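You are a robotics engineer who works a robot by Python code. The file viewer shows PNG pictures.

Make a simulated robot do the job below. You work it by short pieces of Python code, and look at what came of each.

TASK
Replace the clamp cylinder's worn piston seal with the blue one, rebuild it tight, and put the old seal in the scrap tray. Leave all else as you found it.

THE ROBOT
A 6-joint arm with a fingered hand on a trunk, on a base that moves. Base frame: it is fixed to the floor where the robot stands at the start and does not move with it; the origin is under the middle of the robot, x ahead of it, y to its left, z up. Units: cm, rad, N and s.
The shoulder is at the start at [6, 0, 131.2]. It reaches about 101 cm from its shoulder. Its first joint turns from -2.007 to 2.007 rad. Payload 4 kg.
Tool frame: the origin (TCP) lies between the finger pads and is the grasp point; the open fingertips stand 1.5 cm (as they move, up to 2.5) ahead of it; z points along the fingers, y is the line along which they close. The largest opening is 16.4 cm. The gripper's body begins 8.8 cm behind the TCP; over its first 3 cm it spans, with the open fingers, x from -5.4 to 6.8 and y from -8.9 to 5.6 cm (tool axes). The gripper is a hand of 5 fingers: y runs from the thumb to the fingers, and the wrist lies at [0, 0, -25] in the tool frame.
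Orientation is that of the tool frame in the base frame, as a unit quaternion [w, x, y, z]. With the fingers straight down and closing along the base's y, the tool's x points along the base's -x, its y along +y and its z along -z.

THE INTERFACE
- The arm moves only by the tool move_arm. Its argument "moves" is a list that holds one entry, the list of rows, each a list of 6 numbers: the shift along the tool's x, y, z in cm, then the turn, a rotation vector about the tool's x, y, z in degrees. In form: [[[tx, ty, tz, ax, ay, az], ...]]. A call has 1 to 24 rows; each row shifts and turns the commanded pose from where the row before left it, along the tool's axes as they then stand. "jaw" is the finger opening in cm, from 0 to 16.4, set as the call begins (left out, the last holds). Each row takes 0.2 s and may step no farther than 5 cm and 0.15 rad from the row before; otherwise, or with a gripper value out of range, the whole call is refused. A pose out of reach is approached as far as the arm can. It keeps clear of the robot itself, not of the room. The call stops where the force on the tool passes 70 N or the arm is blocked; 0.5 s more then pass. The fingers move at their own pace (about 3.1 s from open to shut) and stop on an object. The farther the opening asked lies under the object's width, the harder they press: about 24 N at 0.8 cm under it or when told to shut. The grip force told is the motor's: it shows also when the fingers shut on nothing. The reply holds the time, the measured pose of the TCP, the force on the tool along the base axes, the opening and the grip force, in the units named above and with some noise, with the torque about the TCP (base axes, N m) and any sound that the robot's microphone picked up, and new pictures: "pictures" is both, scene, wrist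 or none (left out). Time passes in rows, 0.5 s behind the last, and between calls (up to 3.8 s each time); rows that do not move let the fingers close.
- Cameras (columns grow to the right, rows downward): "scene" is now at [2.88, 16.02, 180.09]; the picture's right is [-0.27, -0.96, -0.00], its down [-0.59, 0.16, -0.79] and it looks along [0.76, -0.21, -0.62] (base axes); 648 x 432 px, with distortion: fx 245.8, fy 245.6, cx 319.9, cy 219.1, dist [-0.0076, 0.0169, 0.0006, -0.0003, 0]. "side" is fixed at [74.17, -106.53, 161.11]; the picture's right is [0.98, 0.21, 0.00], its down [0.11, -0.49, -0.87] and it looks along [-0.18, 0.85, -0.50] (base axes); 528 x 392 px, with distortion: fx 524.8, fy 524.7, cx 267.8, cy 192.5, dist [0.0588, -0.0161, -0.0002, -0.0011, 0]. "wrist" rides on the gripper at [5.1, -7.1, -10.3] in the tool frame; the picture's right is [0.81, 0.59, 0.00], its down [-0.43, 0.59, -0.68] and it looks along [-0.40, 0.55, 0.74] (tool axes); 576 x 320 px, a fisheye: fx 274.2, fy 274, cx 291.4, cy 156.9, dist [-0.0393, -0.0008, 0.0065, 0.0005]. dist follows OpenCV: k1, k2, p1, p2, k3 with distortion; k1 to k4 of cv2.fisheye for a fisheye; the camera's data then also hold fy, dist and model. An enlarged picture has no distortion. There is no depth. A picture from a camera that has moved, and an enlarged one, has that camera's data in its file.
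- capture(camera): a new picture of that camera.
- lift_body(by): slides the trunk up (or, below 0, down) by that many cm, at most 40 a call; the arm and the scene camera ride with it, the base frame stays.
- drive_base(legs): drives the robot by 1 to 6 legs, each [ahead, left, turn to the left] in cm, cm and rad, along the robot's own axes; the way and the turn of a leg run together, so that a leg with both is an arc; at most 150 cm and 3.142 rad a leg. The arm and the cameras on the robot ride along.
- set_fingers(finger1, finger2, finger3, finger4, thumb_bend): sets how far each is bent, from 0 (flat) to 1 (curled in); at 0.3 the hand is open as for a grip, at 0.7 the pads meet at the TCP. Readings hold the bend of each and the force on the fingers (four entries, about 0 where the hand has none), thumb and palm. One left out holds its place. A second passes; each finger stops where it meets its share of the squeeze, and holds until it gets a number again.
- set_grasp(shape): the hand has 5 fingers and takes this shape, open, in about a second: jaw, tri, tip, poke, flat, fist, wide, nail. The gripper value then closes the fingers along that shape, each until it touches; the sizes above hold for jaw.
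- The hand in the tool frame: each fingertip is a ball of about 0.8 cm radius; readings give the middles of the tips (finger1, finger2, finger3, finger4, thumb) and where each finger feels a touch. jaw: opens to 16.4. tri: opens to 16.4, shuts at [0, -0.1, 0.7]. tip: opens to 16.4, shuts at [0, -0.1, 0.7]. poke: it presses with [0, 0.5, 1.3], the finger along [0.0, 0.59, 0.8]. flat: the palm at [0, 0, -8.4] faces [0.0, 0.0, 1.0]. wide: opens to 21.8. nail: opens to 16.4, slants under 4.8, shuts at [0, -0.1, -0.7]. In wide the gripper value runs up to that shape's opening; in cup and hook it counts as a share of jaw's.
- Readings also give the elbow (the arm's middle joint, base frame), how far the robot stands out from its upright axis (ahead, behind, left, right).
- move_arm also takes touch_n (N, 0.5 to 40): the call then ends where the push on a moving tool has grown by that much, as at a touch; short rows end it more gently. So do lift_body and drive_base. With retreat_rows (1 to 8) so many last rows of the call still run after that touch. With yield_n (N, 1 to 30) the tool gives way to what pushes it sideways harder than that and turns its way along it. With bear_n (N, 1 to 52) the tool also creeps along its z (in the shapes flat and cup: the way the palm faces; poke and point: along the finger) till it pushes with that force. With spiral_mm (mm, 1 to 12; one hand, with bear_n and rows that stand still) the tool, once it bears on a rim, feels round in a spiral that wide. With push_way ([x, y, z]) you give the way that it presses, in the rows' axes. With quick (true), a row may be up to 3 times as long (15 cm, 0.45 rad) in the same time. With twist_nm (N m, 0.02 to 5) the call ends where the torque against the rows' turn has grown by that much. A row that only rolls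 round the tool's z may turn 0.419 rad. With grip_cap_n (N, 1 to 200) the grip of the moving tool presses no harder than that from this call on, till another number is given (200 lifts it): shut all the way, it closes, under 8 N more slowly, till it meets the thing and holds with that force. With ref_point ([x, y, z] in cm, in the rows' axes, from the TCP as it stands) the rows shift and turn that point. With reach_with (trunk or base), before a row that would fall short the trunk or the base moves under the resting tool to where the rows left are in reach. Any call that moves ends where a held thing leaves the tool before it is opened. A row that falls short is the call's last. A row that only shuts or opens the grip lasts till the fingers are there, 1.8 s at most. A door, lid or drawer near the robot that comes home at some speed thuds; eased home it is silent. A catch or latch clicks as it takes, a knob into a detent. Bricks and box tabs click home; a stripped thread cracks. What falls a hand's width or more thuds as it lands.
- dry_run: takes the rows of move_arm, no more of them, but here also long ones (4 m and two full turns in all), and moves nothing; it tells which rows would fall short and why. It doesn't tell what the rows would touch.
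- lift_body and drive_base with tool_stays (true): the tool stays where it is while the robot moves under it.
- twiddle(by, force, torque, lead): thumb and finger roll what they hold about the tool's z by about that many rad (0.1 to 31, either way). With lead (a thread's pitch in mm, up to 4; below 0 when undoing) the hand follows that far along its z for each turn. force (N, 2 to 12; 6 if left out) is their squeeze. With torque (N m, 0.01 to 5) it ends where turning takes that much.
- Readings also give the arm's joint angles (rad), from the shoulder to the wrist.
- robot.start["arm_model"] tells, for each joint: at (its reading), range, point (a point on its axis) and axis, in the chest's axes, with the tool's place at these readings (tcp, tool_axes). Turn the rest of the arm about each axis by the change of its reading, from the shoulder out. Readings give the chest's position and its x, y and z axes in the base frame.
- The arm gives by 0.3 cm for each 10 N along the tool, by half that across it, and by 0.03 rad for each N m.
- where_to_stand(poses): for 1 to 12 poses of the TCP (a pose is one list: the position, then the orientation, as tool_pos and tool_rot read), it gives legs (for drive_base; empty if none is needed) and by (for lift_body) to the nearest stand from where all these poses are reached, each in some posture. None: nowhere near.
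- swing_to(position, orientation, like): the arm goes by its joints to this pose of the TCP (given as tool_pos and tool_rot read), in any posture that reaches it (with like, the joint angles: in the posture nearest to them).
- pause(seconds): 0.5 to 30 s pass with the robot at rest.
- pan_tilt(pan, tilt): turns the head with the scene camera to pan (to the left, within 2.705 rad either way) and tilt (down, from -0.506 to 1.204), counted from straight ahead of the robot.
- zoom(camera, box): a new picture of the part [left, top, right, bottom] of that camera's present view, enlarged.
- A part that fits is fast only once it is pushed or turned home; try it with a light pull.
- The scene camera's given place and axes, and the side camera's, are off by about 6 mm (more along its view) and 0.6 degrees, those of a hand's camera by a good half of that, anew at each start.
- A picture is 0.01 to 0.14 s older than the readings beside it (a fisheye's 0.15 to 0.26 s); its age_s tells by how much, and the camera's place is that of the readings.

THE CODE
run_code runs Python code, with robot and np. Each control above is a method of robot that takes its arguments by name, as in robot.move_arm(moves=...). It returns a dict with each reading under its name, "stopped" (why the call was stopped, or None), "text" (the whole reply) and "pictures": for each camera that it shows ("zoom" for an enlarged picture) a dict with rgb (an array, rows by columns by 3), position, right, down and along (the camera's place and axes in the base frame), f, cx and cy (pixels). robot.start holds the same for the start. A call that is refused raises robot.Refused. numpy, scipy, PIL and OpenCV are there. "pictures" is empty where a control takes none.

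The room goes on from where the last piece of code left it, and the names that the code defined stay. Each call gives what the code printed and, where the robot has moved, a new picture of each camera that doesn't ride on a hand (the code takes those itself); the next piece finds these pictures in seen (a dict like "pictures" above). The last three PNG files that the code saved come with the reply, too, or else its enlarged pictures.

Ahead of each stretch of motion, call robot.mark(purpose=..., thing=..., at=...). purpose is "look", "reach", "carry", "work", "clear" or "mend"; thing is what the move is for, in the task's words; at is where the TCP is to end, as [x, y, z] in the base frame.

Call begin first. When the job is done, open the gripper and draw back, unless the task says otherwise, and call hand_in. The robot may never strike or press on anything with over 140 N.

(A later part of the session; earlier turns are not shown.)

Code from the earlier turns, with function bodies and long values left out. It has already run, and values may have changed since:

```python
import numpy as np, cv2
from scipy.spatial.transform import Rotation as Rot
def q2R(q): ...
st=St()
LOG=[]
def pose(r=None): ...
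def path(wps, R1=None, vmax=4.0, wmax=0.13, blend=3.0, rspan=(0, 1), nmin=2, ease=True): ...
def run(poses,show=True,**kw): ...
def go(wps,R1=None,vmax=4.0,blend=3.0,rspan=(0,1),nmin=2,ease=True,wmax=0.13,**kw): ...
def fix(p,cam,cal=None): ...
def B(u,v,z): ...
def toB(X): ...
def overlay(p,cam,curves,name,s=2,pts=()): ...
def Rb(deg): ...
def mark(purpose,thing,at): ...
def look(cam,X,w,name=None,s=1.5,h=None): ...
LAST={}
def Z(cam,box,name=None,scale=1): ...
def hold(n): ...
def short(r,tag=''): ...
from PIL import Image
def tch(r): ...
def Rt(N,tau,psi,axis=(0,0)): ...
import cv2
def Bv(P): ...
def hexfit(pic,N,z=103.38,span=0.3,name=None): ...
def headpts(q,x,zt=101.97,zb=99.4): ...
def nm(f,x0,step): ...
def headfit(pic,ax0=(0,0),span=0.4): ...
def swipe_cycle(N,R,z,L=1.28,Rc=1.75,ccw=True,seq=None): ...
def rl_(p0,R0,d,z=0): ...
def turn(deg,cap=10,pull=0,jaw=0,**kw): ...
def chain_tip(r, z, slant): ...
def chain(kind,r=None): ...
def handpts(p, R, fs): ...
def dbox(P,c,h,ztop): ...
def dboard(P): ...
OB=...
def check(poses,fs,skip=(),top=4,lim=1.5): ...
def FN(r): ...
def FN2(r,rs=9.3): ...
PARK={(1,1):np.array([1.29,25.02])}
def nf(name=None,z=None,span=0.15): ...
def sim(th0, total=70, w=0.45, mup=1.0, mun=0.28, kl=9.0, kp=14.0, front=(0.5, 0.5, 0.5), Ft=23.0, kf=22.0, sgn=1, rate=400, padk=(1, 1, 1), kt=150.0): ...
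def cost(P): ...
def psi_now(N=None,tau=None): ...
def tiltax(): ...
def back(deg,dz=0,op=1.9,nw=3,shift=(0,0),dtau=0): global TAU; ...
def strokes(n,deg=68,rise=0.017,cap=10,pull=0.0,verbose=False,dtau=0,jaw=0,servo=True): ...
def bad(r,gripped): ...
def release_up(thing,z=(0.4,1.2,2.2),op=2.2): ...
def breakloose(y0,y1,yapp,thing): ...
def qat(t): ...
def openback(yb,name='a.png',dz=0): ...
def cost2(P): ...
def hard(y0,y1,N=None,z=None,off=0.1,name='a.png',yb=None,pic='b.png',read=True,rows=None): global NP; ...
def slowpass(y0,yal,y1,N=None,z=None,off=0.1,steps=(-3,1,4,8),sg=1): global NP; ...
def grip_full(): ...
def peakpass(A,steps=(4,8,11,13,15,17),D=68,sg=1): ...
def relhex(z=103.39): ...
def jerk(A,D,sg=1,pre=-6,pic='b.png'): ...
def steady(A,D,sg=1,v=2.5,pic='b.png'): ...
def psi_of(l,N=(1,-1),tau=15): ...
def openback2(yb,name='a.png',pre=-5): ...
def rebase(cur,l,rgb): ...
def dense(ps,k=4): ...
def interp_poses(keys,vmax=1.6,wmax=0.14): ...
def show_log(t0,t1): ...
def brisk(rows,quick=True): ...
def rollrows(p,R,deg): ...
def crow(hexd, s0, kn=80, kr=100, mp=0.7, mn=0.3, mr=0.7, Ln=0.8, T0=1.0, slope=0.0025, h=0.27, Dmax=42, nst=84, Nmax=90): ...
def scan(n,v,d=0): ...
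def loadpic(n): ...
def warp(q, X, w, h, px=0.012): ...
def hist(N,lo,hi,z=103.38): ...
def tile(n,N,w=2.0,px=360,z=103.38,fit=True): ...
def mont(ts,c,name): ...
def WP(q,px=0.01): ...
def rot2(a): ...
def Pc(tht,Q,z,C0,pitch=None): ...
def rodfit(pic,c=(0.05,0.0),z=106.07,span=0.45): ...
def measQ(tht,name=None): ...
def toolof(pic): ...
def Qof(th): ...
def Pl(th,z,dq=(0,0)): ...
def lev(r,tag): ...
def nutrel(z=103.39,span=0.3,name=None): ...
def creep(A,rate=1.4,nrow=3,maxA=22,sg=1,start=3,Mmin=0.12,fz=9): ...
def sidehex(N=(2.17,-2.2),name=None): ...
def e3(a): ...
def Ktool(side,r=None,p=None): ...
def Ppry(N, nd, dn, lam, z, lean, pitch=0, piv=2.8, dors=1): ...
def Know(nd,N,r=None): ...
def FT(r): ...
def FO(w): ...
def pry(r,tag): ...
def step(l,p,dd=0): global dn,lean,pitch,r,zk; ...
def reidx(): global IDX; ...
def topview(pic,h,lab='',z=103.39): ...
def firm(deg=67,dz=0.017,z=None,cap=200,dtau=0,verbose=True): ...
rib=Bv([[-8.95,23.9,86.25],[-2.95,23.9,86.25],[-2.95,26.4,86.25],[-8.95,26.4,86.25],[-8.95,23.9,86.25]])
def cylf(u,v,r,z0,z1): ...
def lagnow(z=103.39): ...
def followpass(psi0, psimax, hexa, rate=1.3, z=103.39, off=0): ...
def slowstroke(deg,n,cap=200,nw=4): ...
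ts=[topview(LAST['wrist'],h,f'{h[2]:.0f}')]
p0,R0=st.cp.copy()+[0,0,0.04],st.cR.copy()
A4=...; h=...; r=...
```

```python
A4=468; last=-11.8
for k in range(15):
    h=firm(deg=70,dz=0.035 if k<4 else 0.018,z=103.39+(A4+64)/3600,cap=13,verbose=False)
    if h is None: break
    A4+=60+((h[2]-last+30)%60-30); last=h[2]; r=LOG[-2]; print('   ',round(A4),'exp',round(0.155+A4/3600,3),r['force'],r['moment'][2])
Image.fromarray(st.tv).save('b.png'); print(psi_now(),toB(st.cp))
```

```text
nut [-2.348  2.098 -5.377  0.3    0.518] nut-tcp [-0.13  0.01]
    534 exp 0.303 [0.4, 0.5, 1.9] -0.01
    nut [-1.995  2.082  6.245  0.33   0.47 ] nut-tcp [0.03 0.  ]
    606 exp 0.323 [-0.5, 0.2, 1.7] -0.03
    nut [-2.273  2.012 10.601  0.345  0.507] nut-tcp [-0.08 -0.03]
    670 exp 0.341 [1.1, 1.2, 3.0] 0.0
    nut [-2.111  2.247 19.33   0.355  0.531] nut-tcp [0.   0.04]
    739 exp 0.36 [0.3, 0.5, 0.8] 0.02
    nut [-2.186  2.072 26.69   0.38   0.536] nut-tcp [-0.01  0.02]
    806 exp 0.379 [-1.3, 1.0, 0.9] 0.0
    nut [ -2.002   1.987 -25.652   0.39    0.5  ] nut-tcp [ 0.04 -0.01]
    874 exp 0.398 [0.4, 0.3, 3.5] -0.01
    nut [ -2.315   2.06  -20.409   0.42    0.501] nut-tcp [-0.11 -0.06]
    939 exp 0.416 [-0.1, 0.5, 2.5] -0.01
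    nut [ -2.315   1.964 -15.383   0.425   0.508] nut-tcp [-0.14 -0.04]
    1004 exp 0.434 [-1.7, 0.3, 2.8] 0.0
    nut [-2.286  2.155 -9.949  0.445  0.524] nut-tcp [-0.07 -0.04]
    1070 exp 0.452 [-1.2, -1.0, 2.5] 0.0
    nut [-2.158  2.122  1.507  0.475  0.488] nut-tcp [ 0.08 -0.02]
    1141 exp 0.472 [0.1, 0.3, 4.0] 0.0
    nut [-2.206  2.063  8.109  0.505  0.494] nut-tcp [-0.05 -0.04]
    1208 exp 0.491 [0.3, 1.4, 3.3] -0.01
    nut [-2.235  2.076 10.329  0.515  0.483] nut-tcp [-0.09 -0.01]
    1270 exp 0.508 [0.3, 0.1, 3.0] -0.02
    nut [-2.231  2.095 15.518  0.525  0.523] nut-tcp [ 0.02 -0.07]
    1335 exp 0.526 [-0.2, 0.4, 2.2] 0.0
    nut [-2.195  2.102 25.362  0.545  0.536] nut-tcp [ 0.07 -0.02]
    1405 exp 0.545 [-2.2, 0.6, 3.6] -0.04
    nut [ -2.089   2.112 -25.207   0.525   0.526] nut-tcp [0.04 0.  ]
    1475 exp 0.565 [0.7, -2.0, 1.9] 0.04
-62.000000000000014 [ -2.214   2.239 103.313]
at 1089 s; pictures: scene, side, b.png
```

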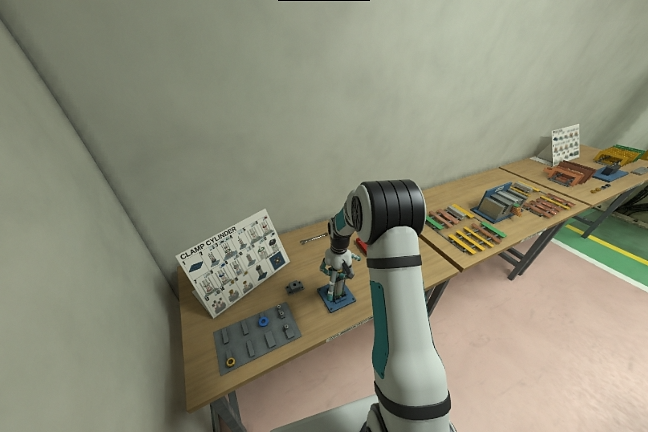

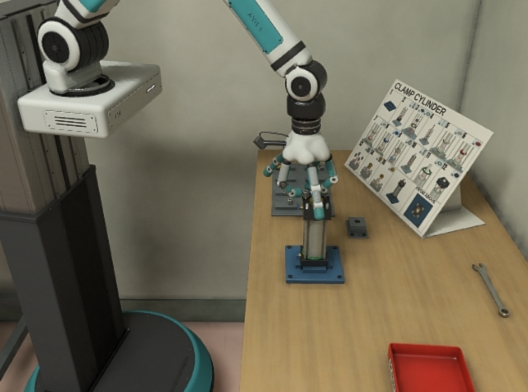

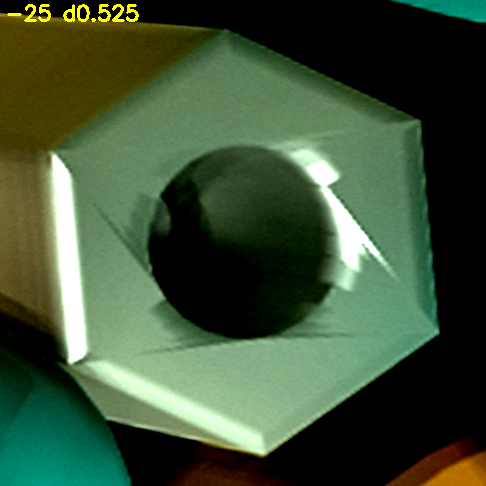

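```python
for k in range(3):
    p0,R0=st.cp.copy()+[0,0,-0.15 if k==0 else 0],st.cR.copy()
    r=run([rl_(p0,R0,x) for x in (0.5,1,1.5,2,24,47,70)]+[rl_(p0,R0,70,0.4)],jaw=0,grip_cap_n=12,show=False); short(r,'pull'); tch(r)
    if bad(r,True) or r['force'][2]>-1.2: break
    r=back(-70,dz=0.017-0.4)
ps=look('side',B(-2,2,103.5),8,'a.png',1.2); c=Z('wrist',[245,100,335,190],'b.png',1)
```

```text
pull t=1091.6 B=[ -2.09   2.18 103.71] F=[0.2, 0.3, 0.2] Mz=0.01 w=0.95 g=11.9 ff=[5.6, 7.0, 9.7] 
      |2: F5.6 r1.20 l-0.00 z-0.85 (in0.49 lat0.06 dn0.36) |3: F7.0 r1.33 l-0.15 z-0.86 (in0.50 lat0.19 dn0.34) |5: F9.7 r1.25 l-0.03 z-0.82 (in0.55 lat-0.15 dn0.26)
at 1092 s; pictures: scene, side, a.png, b.png
```

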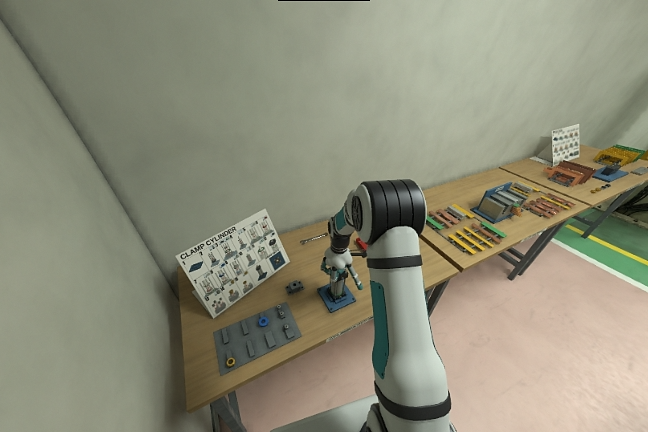

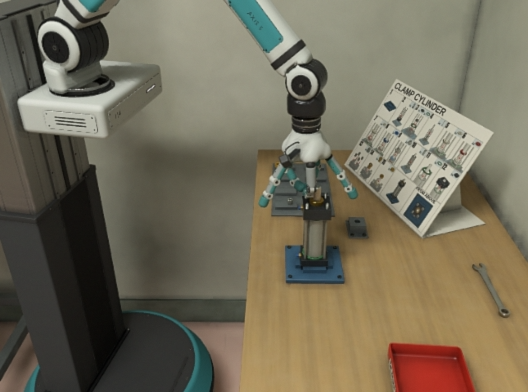

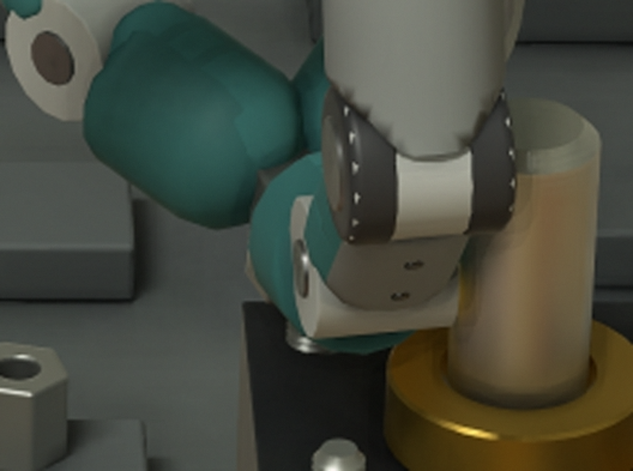

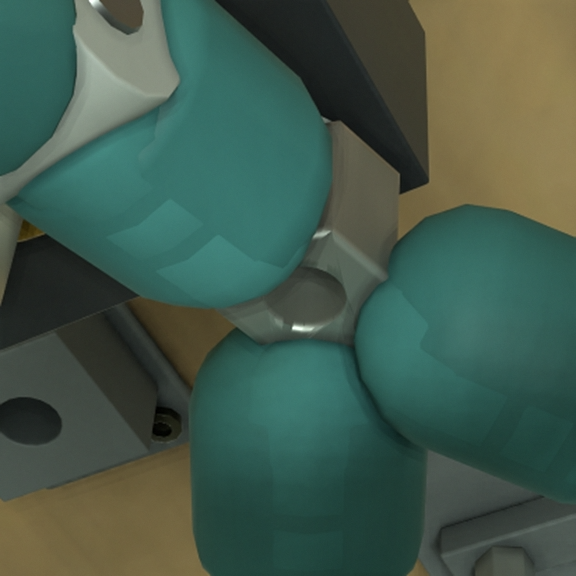

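```python
PK4=(-7.85,25.05); OB.pop('nut-1+1',None)
mark('carry','tie-rod nut 4',B(PK4[0],PK4[1],86.9))
Rset=Rt((-1,1),0,-6)
check([(B(PK4[0],PK4[1],86.8),Rset)],FN2(1.25,9.4),top=5); check([(B(PK4[0],PK4[1],86.8),Rset)],FN(1.85),top=5)
p0,R0=st.cp.copy(),st.cR.copy()
r=run([(p0+[0,0,z],R0) for z in (0.3,0.7,1.2,1.8)],touch_n=3,show=False); short(r); tch(r)
if not r['stopped'] and r['grip_width']>0.7:
    ps_=path([st.cp+[0,0,4.6],B(-5,14,109.5),B(PK4[0],PK4[1],96),B(PK4[0],PK4[1],88.2)],Rset,vmax=4.0,blend=[2.5,6,5],rspan=(0.2,0.9))
    if check(dense(ps_,2),FN2(1.25,9.5),top=5)>0.1:
        r=run(ps_,show=False); short(r); tch(r)
        c=Z('wrist',[205,50,375,220],'b.png',1)
        overlay(c,'wrist',[np.vstack([np.linspace(a,b,30) for a,b in zip(rib[:-1],rib[1:])])],'b.png',1.5,pts=[B(PK4[0],PK4[1],86.25)])
        ps=look('side',B(PK4[0]+1,PK4[1],87.5),9,'a.png',1.2)
```

```text
clear: [('mat', 0.21, 'f4', 0), ('bench', 0.38, 'f1', 0), ('park3', 0.46, 'f3', 0), ('ribN0', 0.53, 'f2', 0)]
  clear: [('park3', 0.47, 'f3', 0), ('ribN0', 0.54, 'f3', 0)]
 t=1093.0 B=[ -2.1    2.15 105.33] F=[-0.8, 0.0, -1.1] Mz=0.01 w=0.95 g=12.2 ff=[5.5, 7.1, 9.7] 
      |2: F5.5 r1.20 l-0.00 z-0.85 (in0.51 lat0.10 dn0.32) |3: F7.1 r1.33 l-0.15 z-0.86 (in0.55 lat0.11 dn0.44) |5: F9.7 r1.25 l-0.03 z-0.82 (in0.53 lat-0.05 dn0.35)
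  clear: [('rod', 0.46, 'f5', 0), ('park3', 1.07, 'f3', 25)]
 t=1096.1 B=[-8.17 25.02 88.42] F=[0.2, -0.2, 0.1] Mz=0.01 w=0.95 g=12.8 ff=[5.1, 7.7, 9.6] 
      |2: F5.1 r1.20 l-0.00 z-0.85 (in0.55 lat0.04 dn0.28) |3: F7.7 r1.37 l-0.06 z-0.74 (in0.63 lat0.11 dn0.25) |5: F9.6 r1.25 l-0.03 z-0.82 (in0.54 lat-0.08 dn0.49)
at 1096 s; pictures: scene, side, b.png, a.png
```

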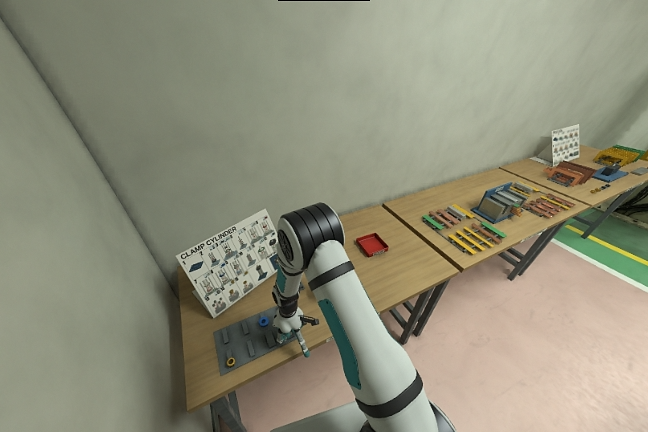

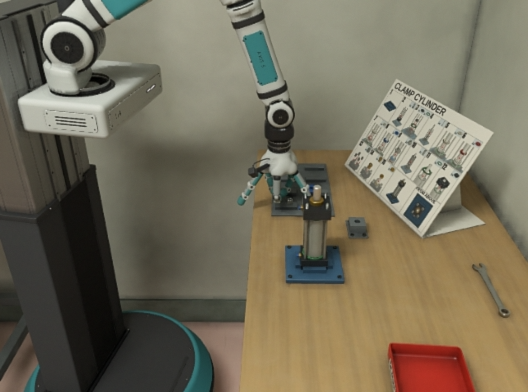

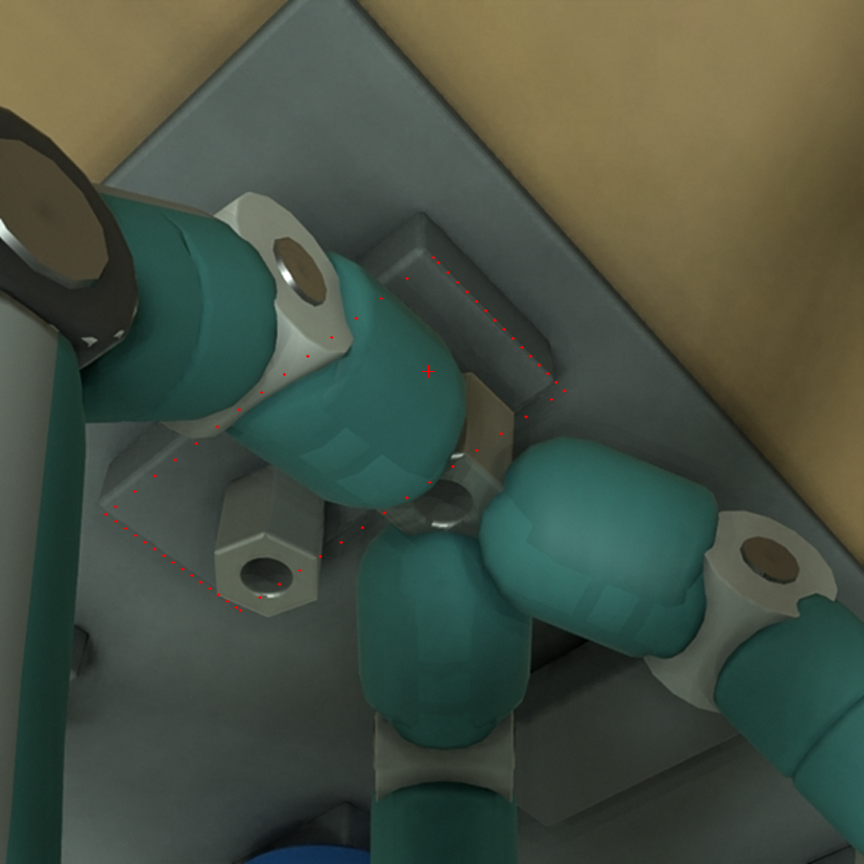

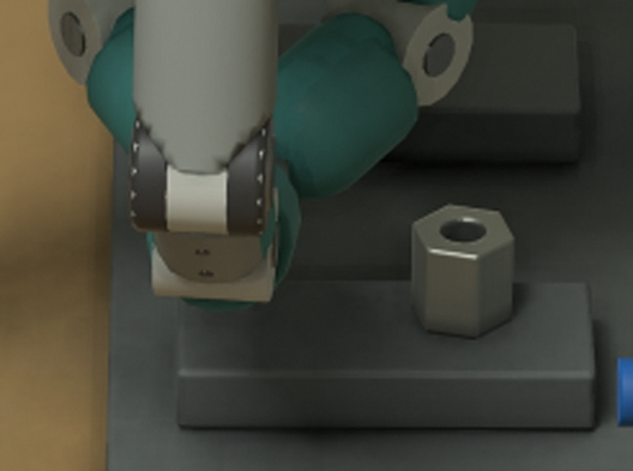

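```python
R0=st.cR.copy()
r=run([(B(-7.6,25.05,z),R0) for z in (87.6,87.2,86.95,86.75,86.6,86.45)],touch_n=1.8,show=False); short(r); tch(r)
print(toB(st.cp))
r=release_up('tie-rod nut 4',z=(0.4,1.2,2.4),op=2.0)
c=Z('wrist',[235,85,345,195],None,1); h=hexfit(c,(-7.8,25.1),87.66,span=0.45,name='b.png'); print(h)
ps=look('side',B(-6,25,87.0),9,'a.png',1.2)
ps=look('side',B(0,0,97),24,'c.png',1.3)
```

```text
t=1097.6 B=[-7.83 25.06 87.23] F=[-0.2, -0.5, 0.1] Mz=-0.02 w=0.98 g=12.3 ff=[5.3, 8.0, 10.0] stopped in row 5: the force on the tool changed by as much as was asked; the commanded pose now lies on the row's line, as far along as the tool got
      |2: F5.3 r1.20 l-0.00 z-0.85 (in0.55 lat0.09 dn0.29) |3: F8.0 r1.37 l-0.06 z-0.74 (in0.60 lat0.26 dn0.26) |5: F10.0 r1.25 l-0.03 z-0.82 (in0.51 lat-0.13 dn0.33)
[-7.835 25.063 87.23 ]
 t=1099.7 B=[-7.83 24.98 89.57] F=[0.7, 0.4, 0.8] Mz=0.02 w=1.98 g=0.0 ff=[0.0, 0.0, 0.0] 
[ -7.699  25.108 -29.471   0.755   0.351]
at 1100 s; pictures: scene, side, b.png, a.png, c.png
```

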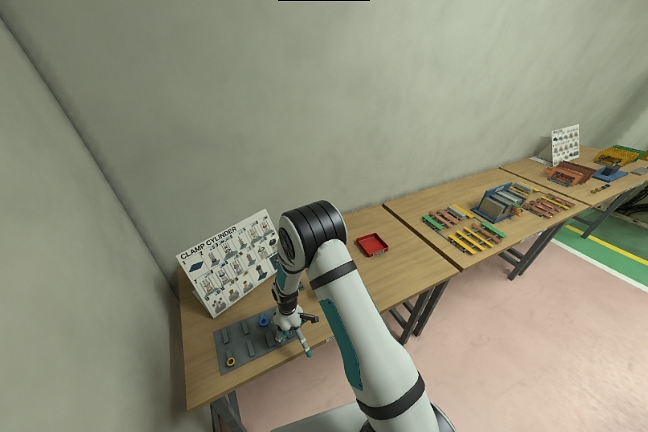

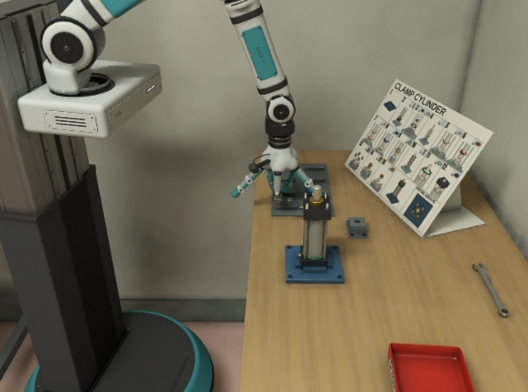

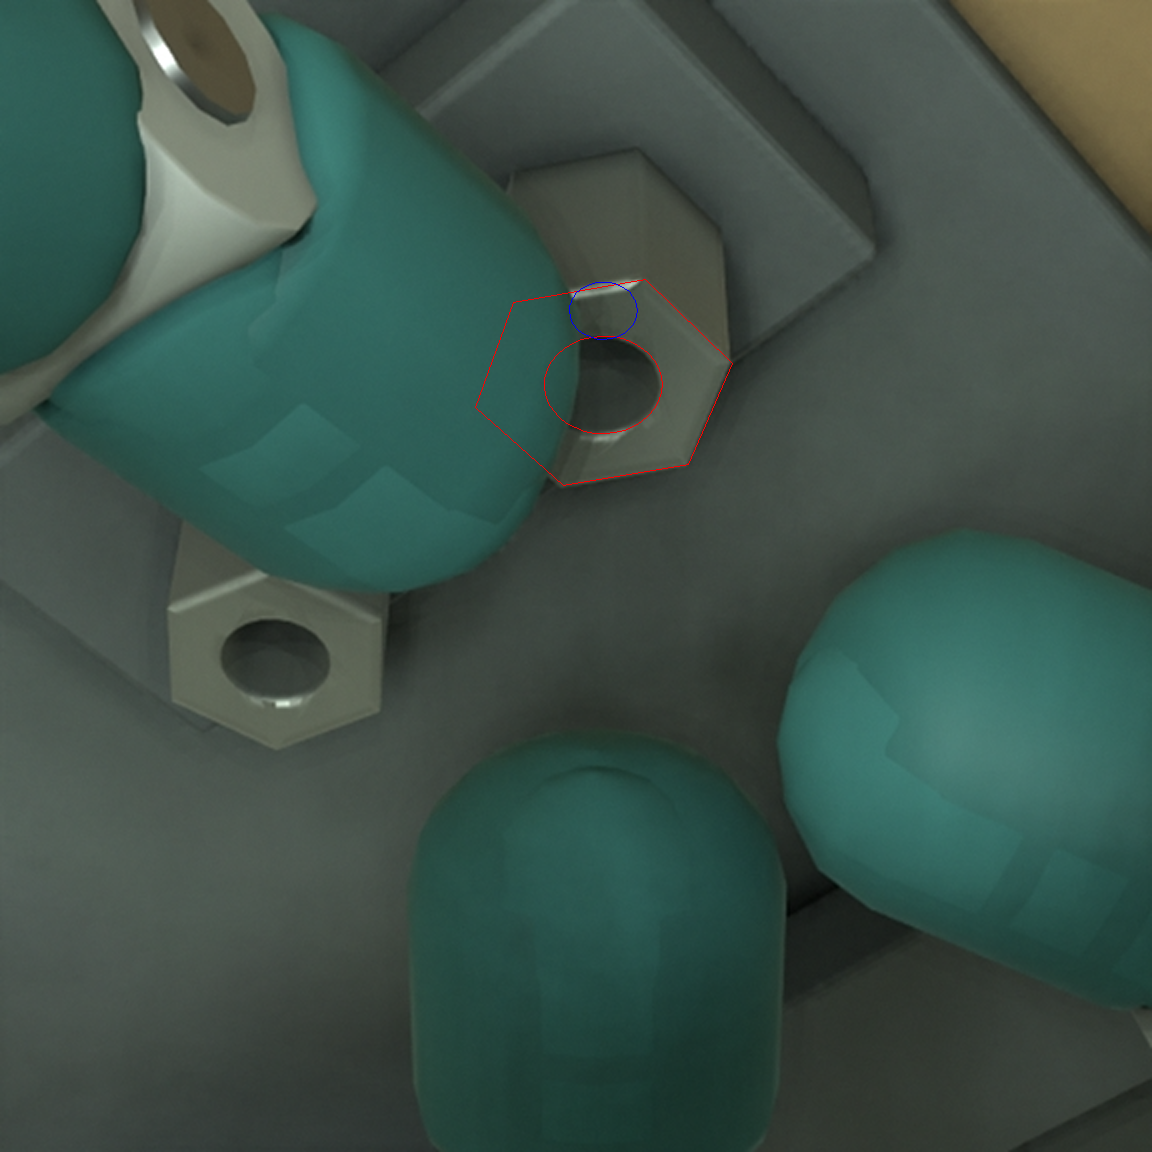

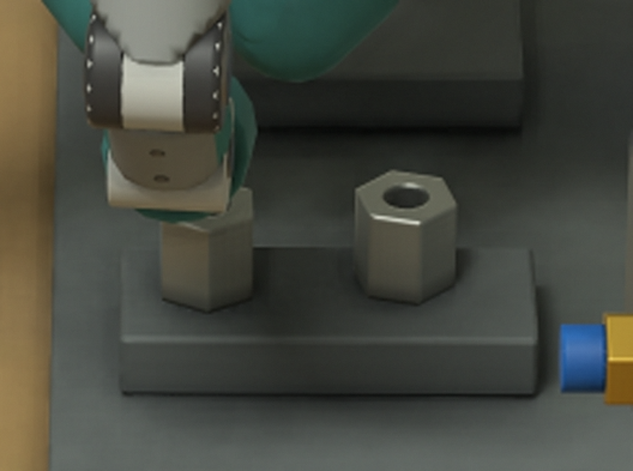

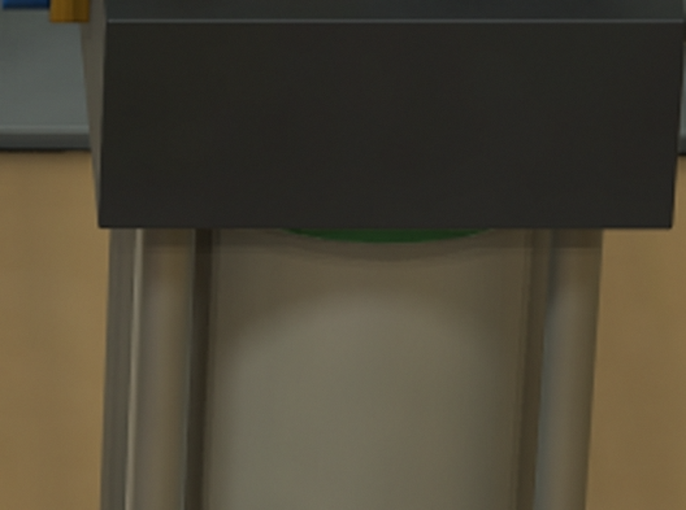

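```python
PARK[(-1,1)]=np.array([-7.7,25.1]); OB['park4']=cylf(-7.7,25.1,0.75,86.25,87.66)
a=Z('side',[280,175,356,290],'a.png',1.5)
b=Z('side',[350,75,500,245],'b.png',1.6)
c=Z('scene',[170,205,300,322],'c.png',1.6)
```

```text
at 1100 s; pictures: a.png, b.png, c.png
```

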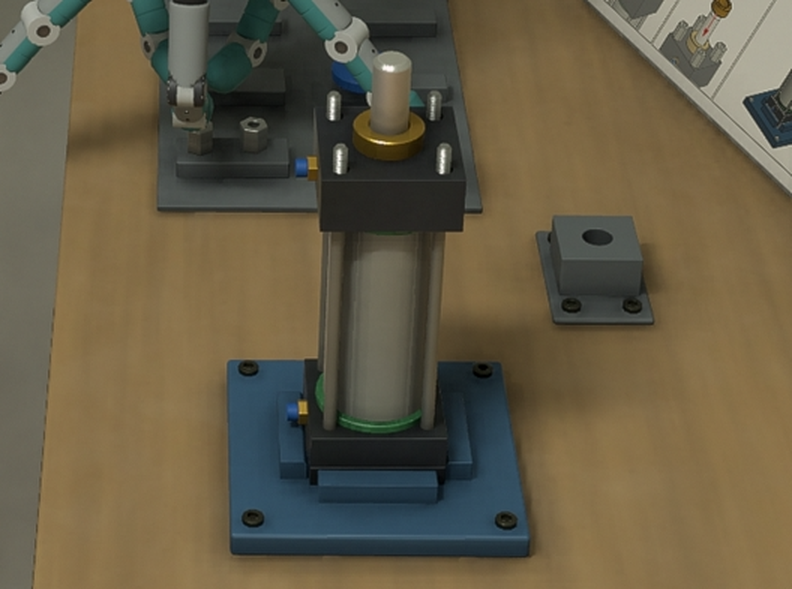

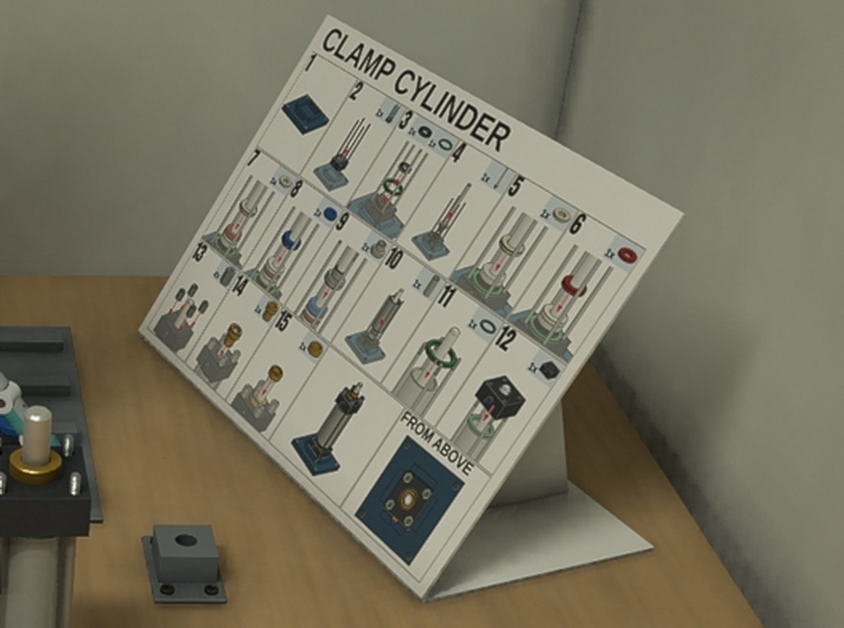

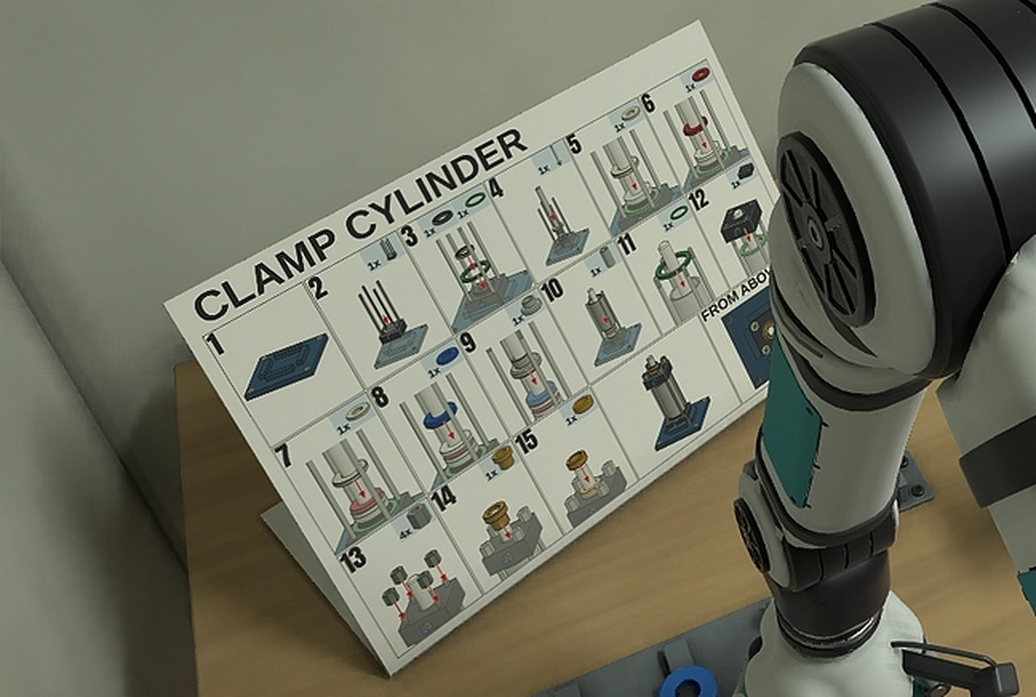

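```python
mark('reach','cylinder head',B(0,0.4,101.5))
R1=Rb(2)
ps_=path([st.cp+[0,0,6],B(-3,17,109.5),B(0,1.0,110),B(-0.05,0.45,105.0)],R1,vmax=4.0,blend=[4,6,3])
print(len(ps_)); D=dense(ps_,2); 
for i,p in enumerate(D):
    w=min(8.8,2.0+5.0*max(0,(i+1)*0.1+0.25)); 
    if i<6 or i>len(D)-8: print(i,round(w,1),end=''); check([p],FO(w),top=3)
```

```text
13
0 3.8  clear: > 1.5
1 4.2  clear: > 1.5
2 4.8  clear: > 1.5
3 5.2  clear: > 1.5
4 5.8  clear: > 1.5
5 6.2  clear: > 1.5
19 8.8  clear: > 1.5
20 8.8  clear: > 1.5
21 8.8  clear: > 1.5
22 8.8  clear: > 1.5
23 8.8  clear: > 1.5
24 8.8  clear: > 1.5
25 8.8  clear: > 1.5
at 1100 s; pictures: none, as the robot has not moved
```

```python
r=run(ps_,jaw=8.8,show=False); short(r); print(r['fingertips'])
c=Z('wrist',[195,10,395,210],None,1); x,sc=headfit(c); print(x,np.degrees(x[2]*0.3),sc,toB(toolof(c)[0]))
q=fix(c,'wrist'); im=cv2.resize(c['rgb'],None,fx=1.5,fy=1.5,interpolation=cv2.INTER_CUBIC)
for p_ in headpts(q,x)[0]: cv2.circle(im,tuple(np.round(p_*1.5+0.25).astype(int).tolist()),1,(0,255,255),-1)
Image.fromarray(im).save('a.png')
ps=look('side',B(0,0,102),50,'b.png',1.2); print(headfit(ps))
```

```text
t=1103.2 B=[  0.3    0.36 104.8 ] F=[0.1, 0.8, 0.5] Mz=-0.02 w=8.68 g=0.1 ff=[0.0, 0.0, 0.1] 
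[[11.23, -3.64, -1.11], [3.1, 4.27, 0.64], [-3.0, 4.2, 0.64], [-11.32, -3.64, -1.08], [-0.07, -5.19, 0.59]]
[0.096 0.047 0.018] 0.3121496799601972 0.22486736337198743 [  0.271   0.33  104.769]
(array([ 0.047,  0.067, -0.05 ]), np.float64(0.20204243509297207))
at 1103 s; pictures: scene, side, a.png, b.png
```

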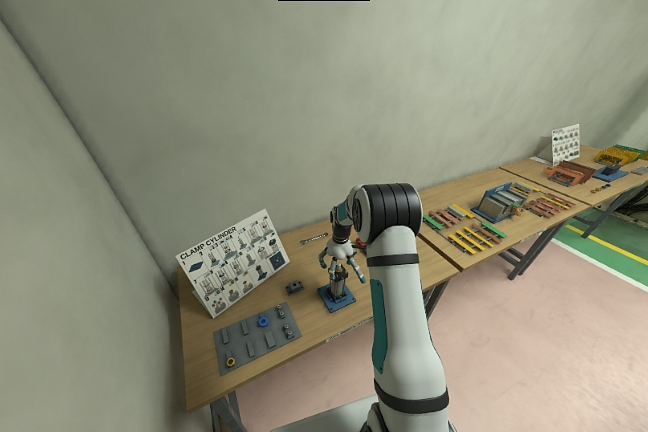

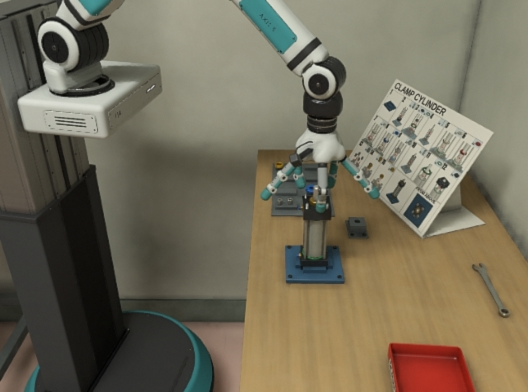

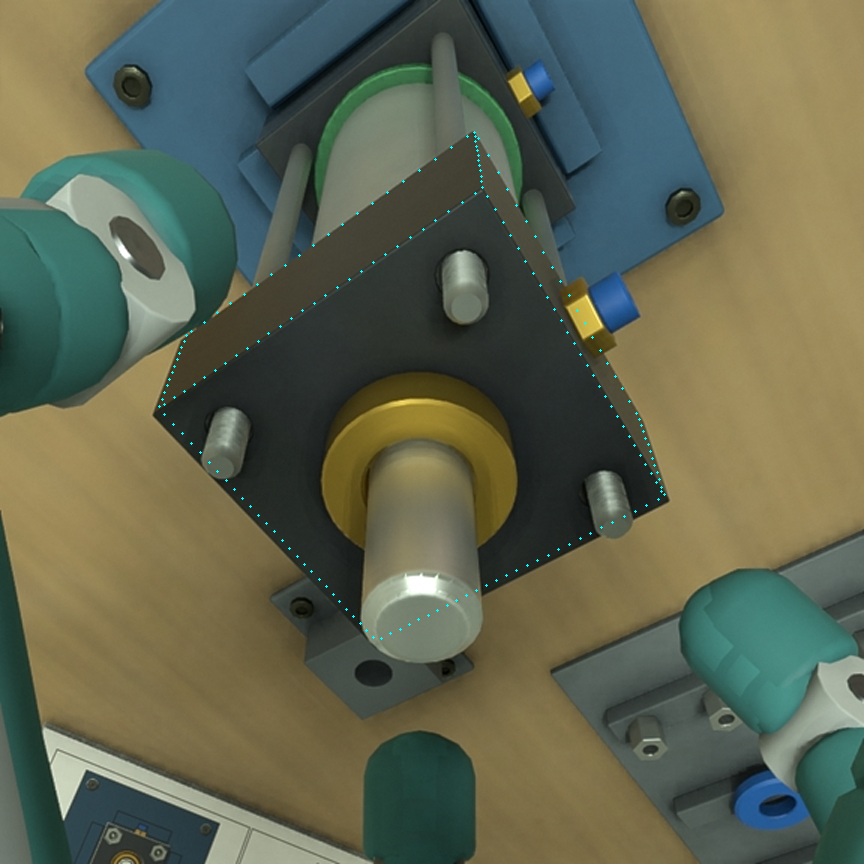

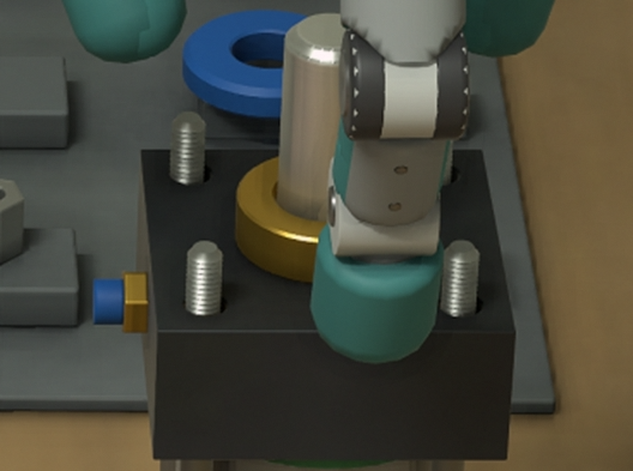

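```python
p,R=pose(); print('rot err',Rot.from_matrix(R@st.cR.T).as_rotvec(degrees=True), 'pic',Rot.from_matrix(toolof(c)[1]@st.cR.T).as_rotvec(degrees=True))
for e in LOG[-6:-1]:
    print(e['time_s'],Rot.from_matrix(q2R(e['tool_rot'])@Rb(-6).T).as_rotvec(degrees=True))
```

```text
rot err [0.087 0.241 0.609] pic [0.217 0.374 0.671]
1091.6 [-1.302 -1.673 14.767]
1093.0 [-1.301 -1.671 14.634]
1096.1 [0.218 0.24  0.909]
1097.6 [0.333 0.245 0.909]
1099.7 [0.333 0.245 0.909]
at 1103 s; pictures: none, as the robot has not moved
```

```python
st.cR=Rot.from_rotvec(np.radians([0.22,0.27,0.72])).as_matrix()@st.cR; st.cp=B(0.285,0.345,104.79)
G=B(0.08,0.45,101.5)
r=go([G],Rb(0),vmax=1.3,show=False); short(r); tch(r)
r=run(hold(4),jaw=5.4,grip_cap_n=14,show=False); short(r); tch(r); print(r['fingertips'])
c=Z('wrist',[195,40,395,240],'a.png',1.5); x,sc=headfit(c); print(x,np.degrees(x[2]*0.3),sc,toB(toolof(c)[0]))
```

```text
t=1104.4 B=[  0.26   0.44 101.55] F=[-0.5, 0.6, 0.6] Mz=0.0 w=8.68 g=0.1 ff=[0.0, 0.1, 0.0] 
 t=1106.5 B=[  0.26   0.44 101.55] F=[-0.3, -1.6, -0.3] Mz=0.03 w=6.24 g=13.8 ff=[5.9, 6.0, 12.8] 
      |2: F5.9 r3.60 l0.07 z0.13 (in0.17 lat-0.36 dn0.28) |3: F6.0 r3.73 l-0.16 z0.18 (in0.25 lat0.43 dn0.28) |5: F12.8 r3.67 l-0.04 z-0.01 (in0.27 lat0.04 dn0.02)
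[[9.45, -3.1, 0.16], [2.06, 2.95, 0.13], [-2.06, 3.11, 0.18], [-9.52, -3.13, 0.35], [-0.04, -3.67, -0.01]]
[-0.031 -0.04   0.062] 1.0724883363494901 0.2072685511832505 [  0.015   0.354 101.566]
at 1106 s; pictures: scene, side, a.png
```

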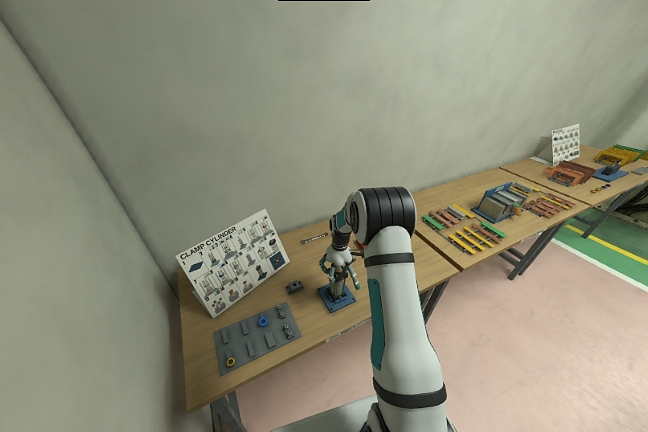

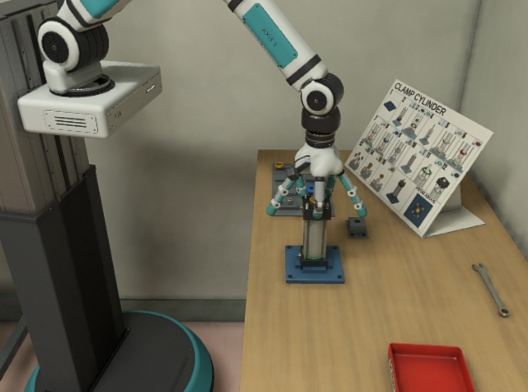

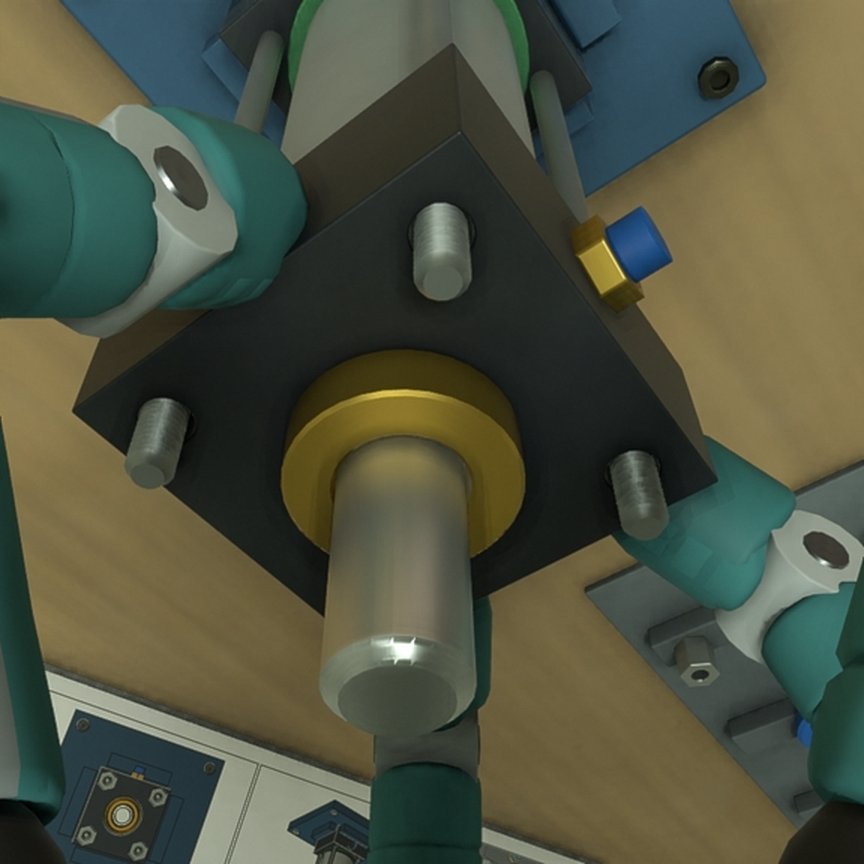

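```python
HP=(11.5,-13.0)
mark('carry','cylinder head',B(HP[0],HP[1]+0.4,87.0))
p0,R0=st.cp.copy(),st.cR.copy()
r=run([(p0+[0,0,z],R0) for z in (0.2,0.5,0.9,1.3,1.7,2.1)],touch_n=7,show=False); short(r); tch(r); print(r['moment'])
a=Z('side',[280,175,356,290],'a.png',1.5)
b=look('side',B(0,0,100.5),46,'b.png',1.3)
c=Z('wrist',[195,0,395,200],'c.png',1.2)
```

```text
t=1108.2 B=[  0.15   0.5  103.64] F=[-0.4, -0.4, -3.3] Mz=-0.02 w=6.23 g=14.4 ff=[7.0, 6.5, 13.4] 
      |2: F7.0 r3.60 l0.07 z0.13 (in0.28 lat-0.34 dn0.31) |3: F6.5 r3.73 l-0.16 z0.18 (in0.31 lat0.39 dn0.31) |5: F13.4 r3.67 l-0.04 z-0.01 (in0.30 lat0.03 dn0.06)
[0.02, 0.0, -0.02]
at 1108 s; pictures: scene, side, a.png, b.png, c.png
```

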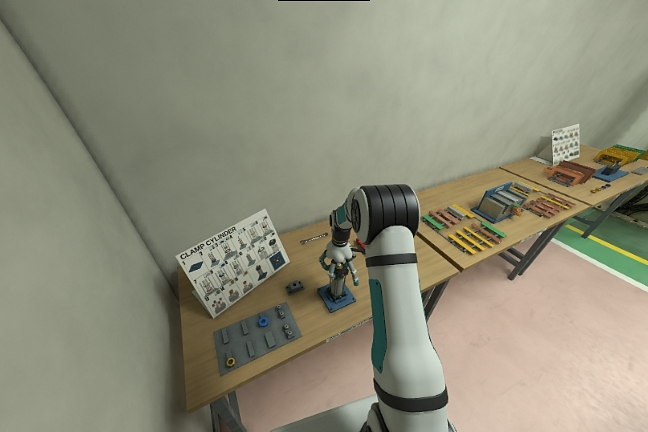

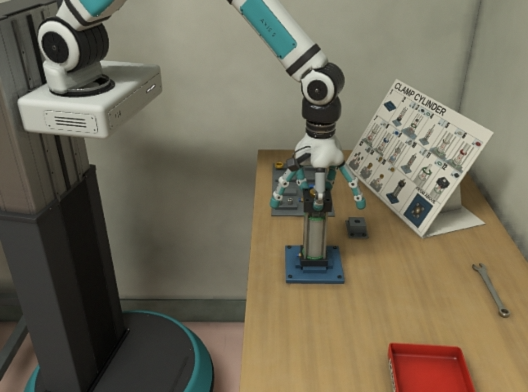

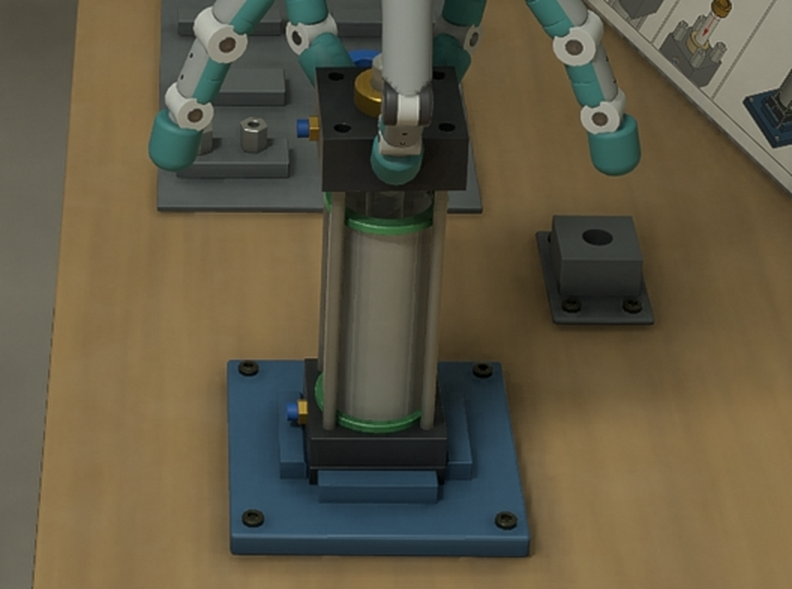

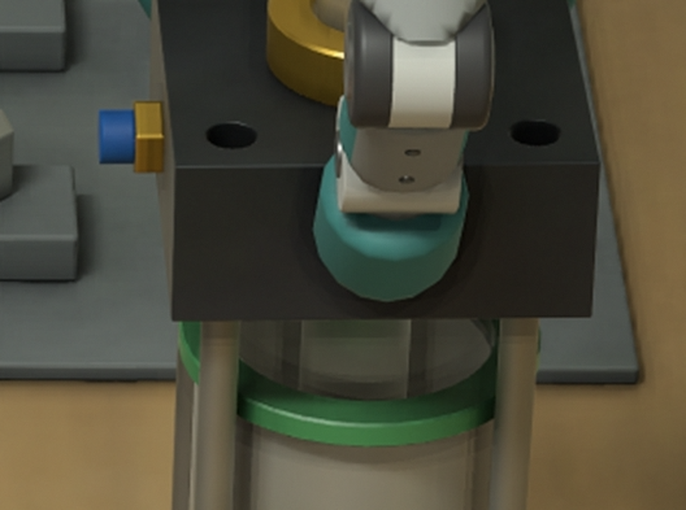

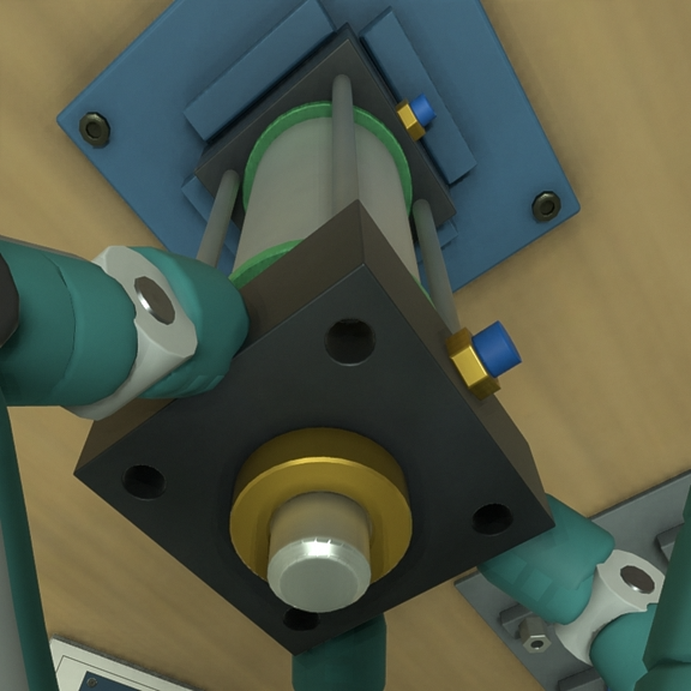

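```python
p0,R0=st.cp.copy(),st.cR.copy()
r=run([(p0+[0,0,z],R0) for z in (0.5,1.2,2,2.8,3.6,4.4,5.2,6.0,6.6)],show=False); short(r); tch(r)
a=Z('side',[280,150,356,240],'a.png',1.5)
c=Z('wrist',[195,0,395,200],'c.png',1.2)
```

```text
t=1110.4 B=[  0.14   0.46 110.31] F=[-0.5, -0.1, -2.7] Mz=0.01 w=6.22 g=13.9 ff=[6.7, 7.0, 13.6] 
      |2: F6.7 r3.60 l0.07 z0.13 (in0.26 lat-0.37 dn0.41) |3: F7.0 r3.70 l-0.02 z0.28 (in0.40 lat0.42 dn0.33) |5: F13.6 r3.80 l-0.07 z0.02 (in0.30 lat0.15 dn-0.03)
at 1110 s; pictures: scene, side, a.png, c.png
```

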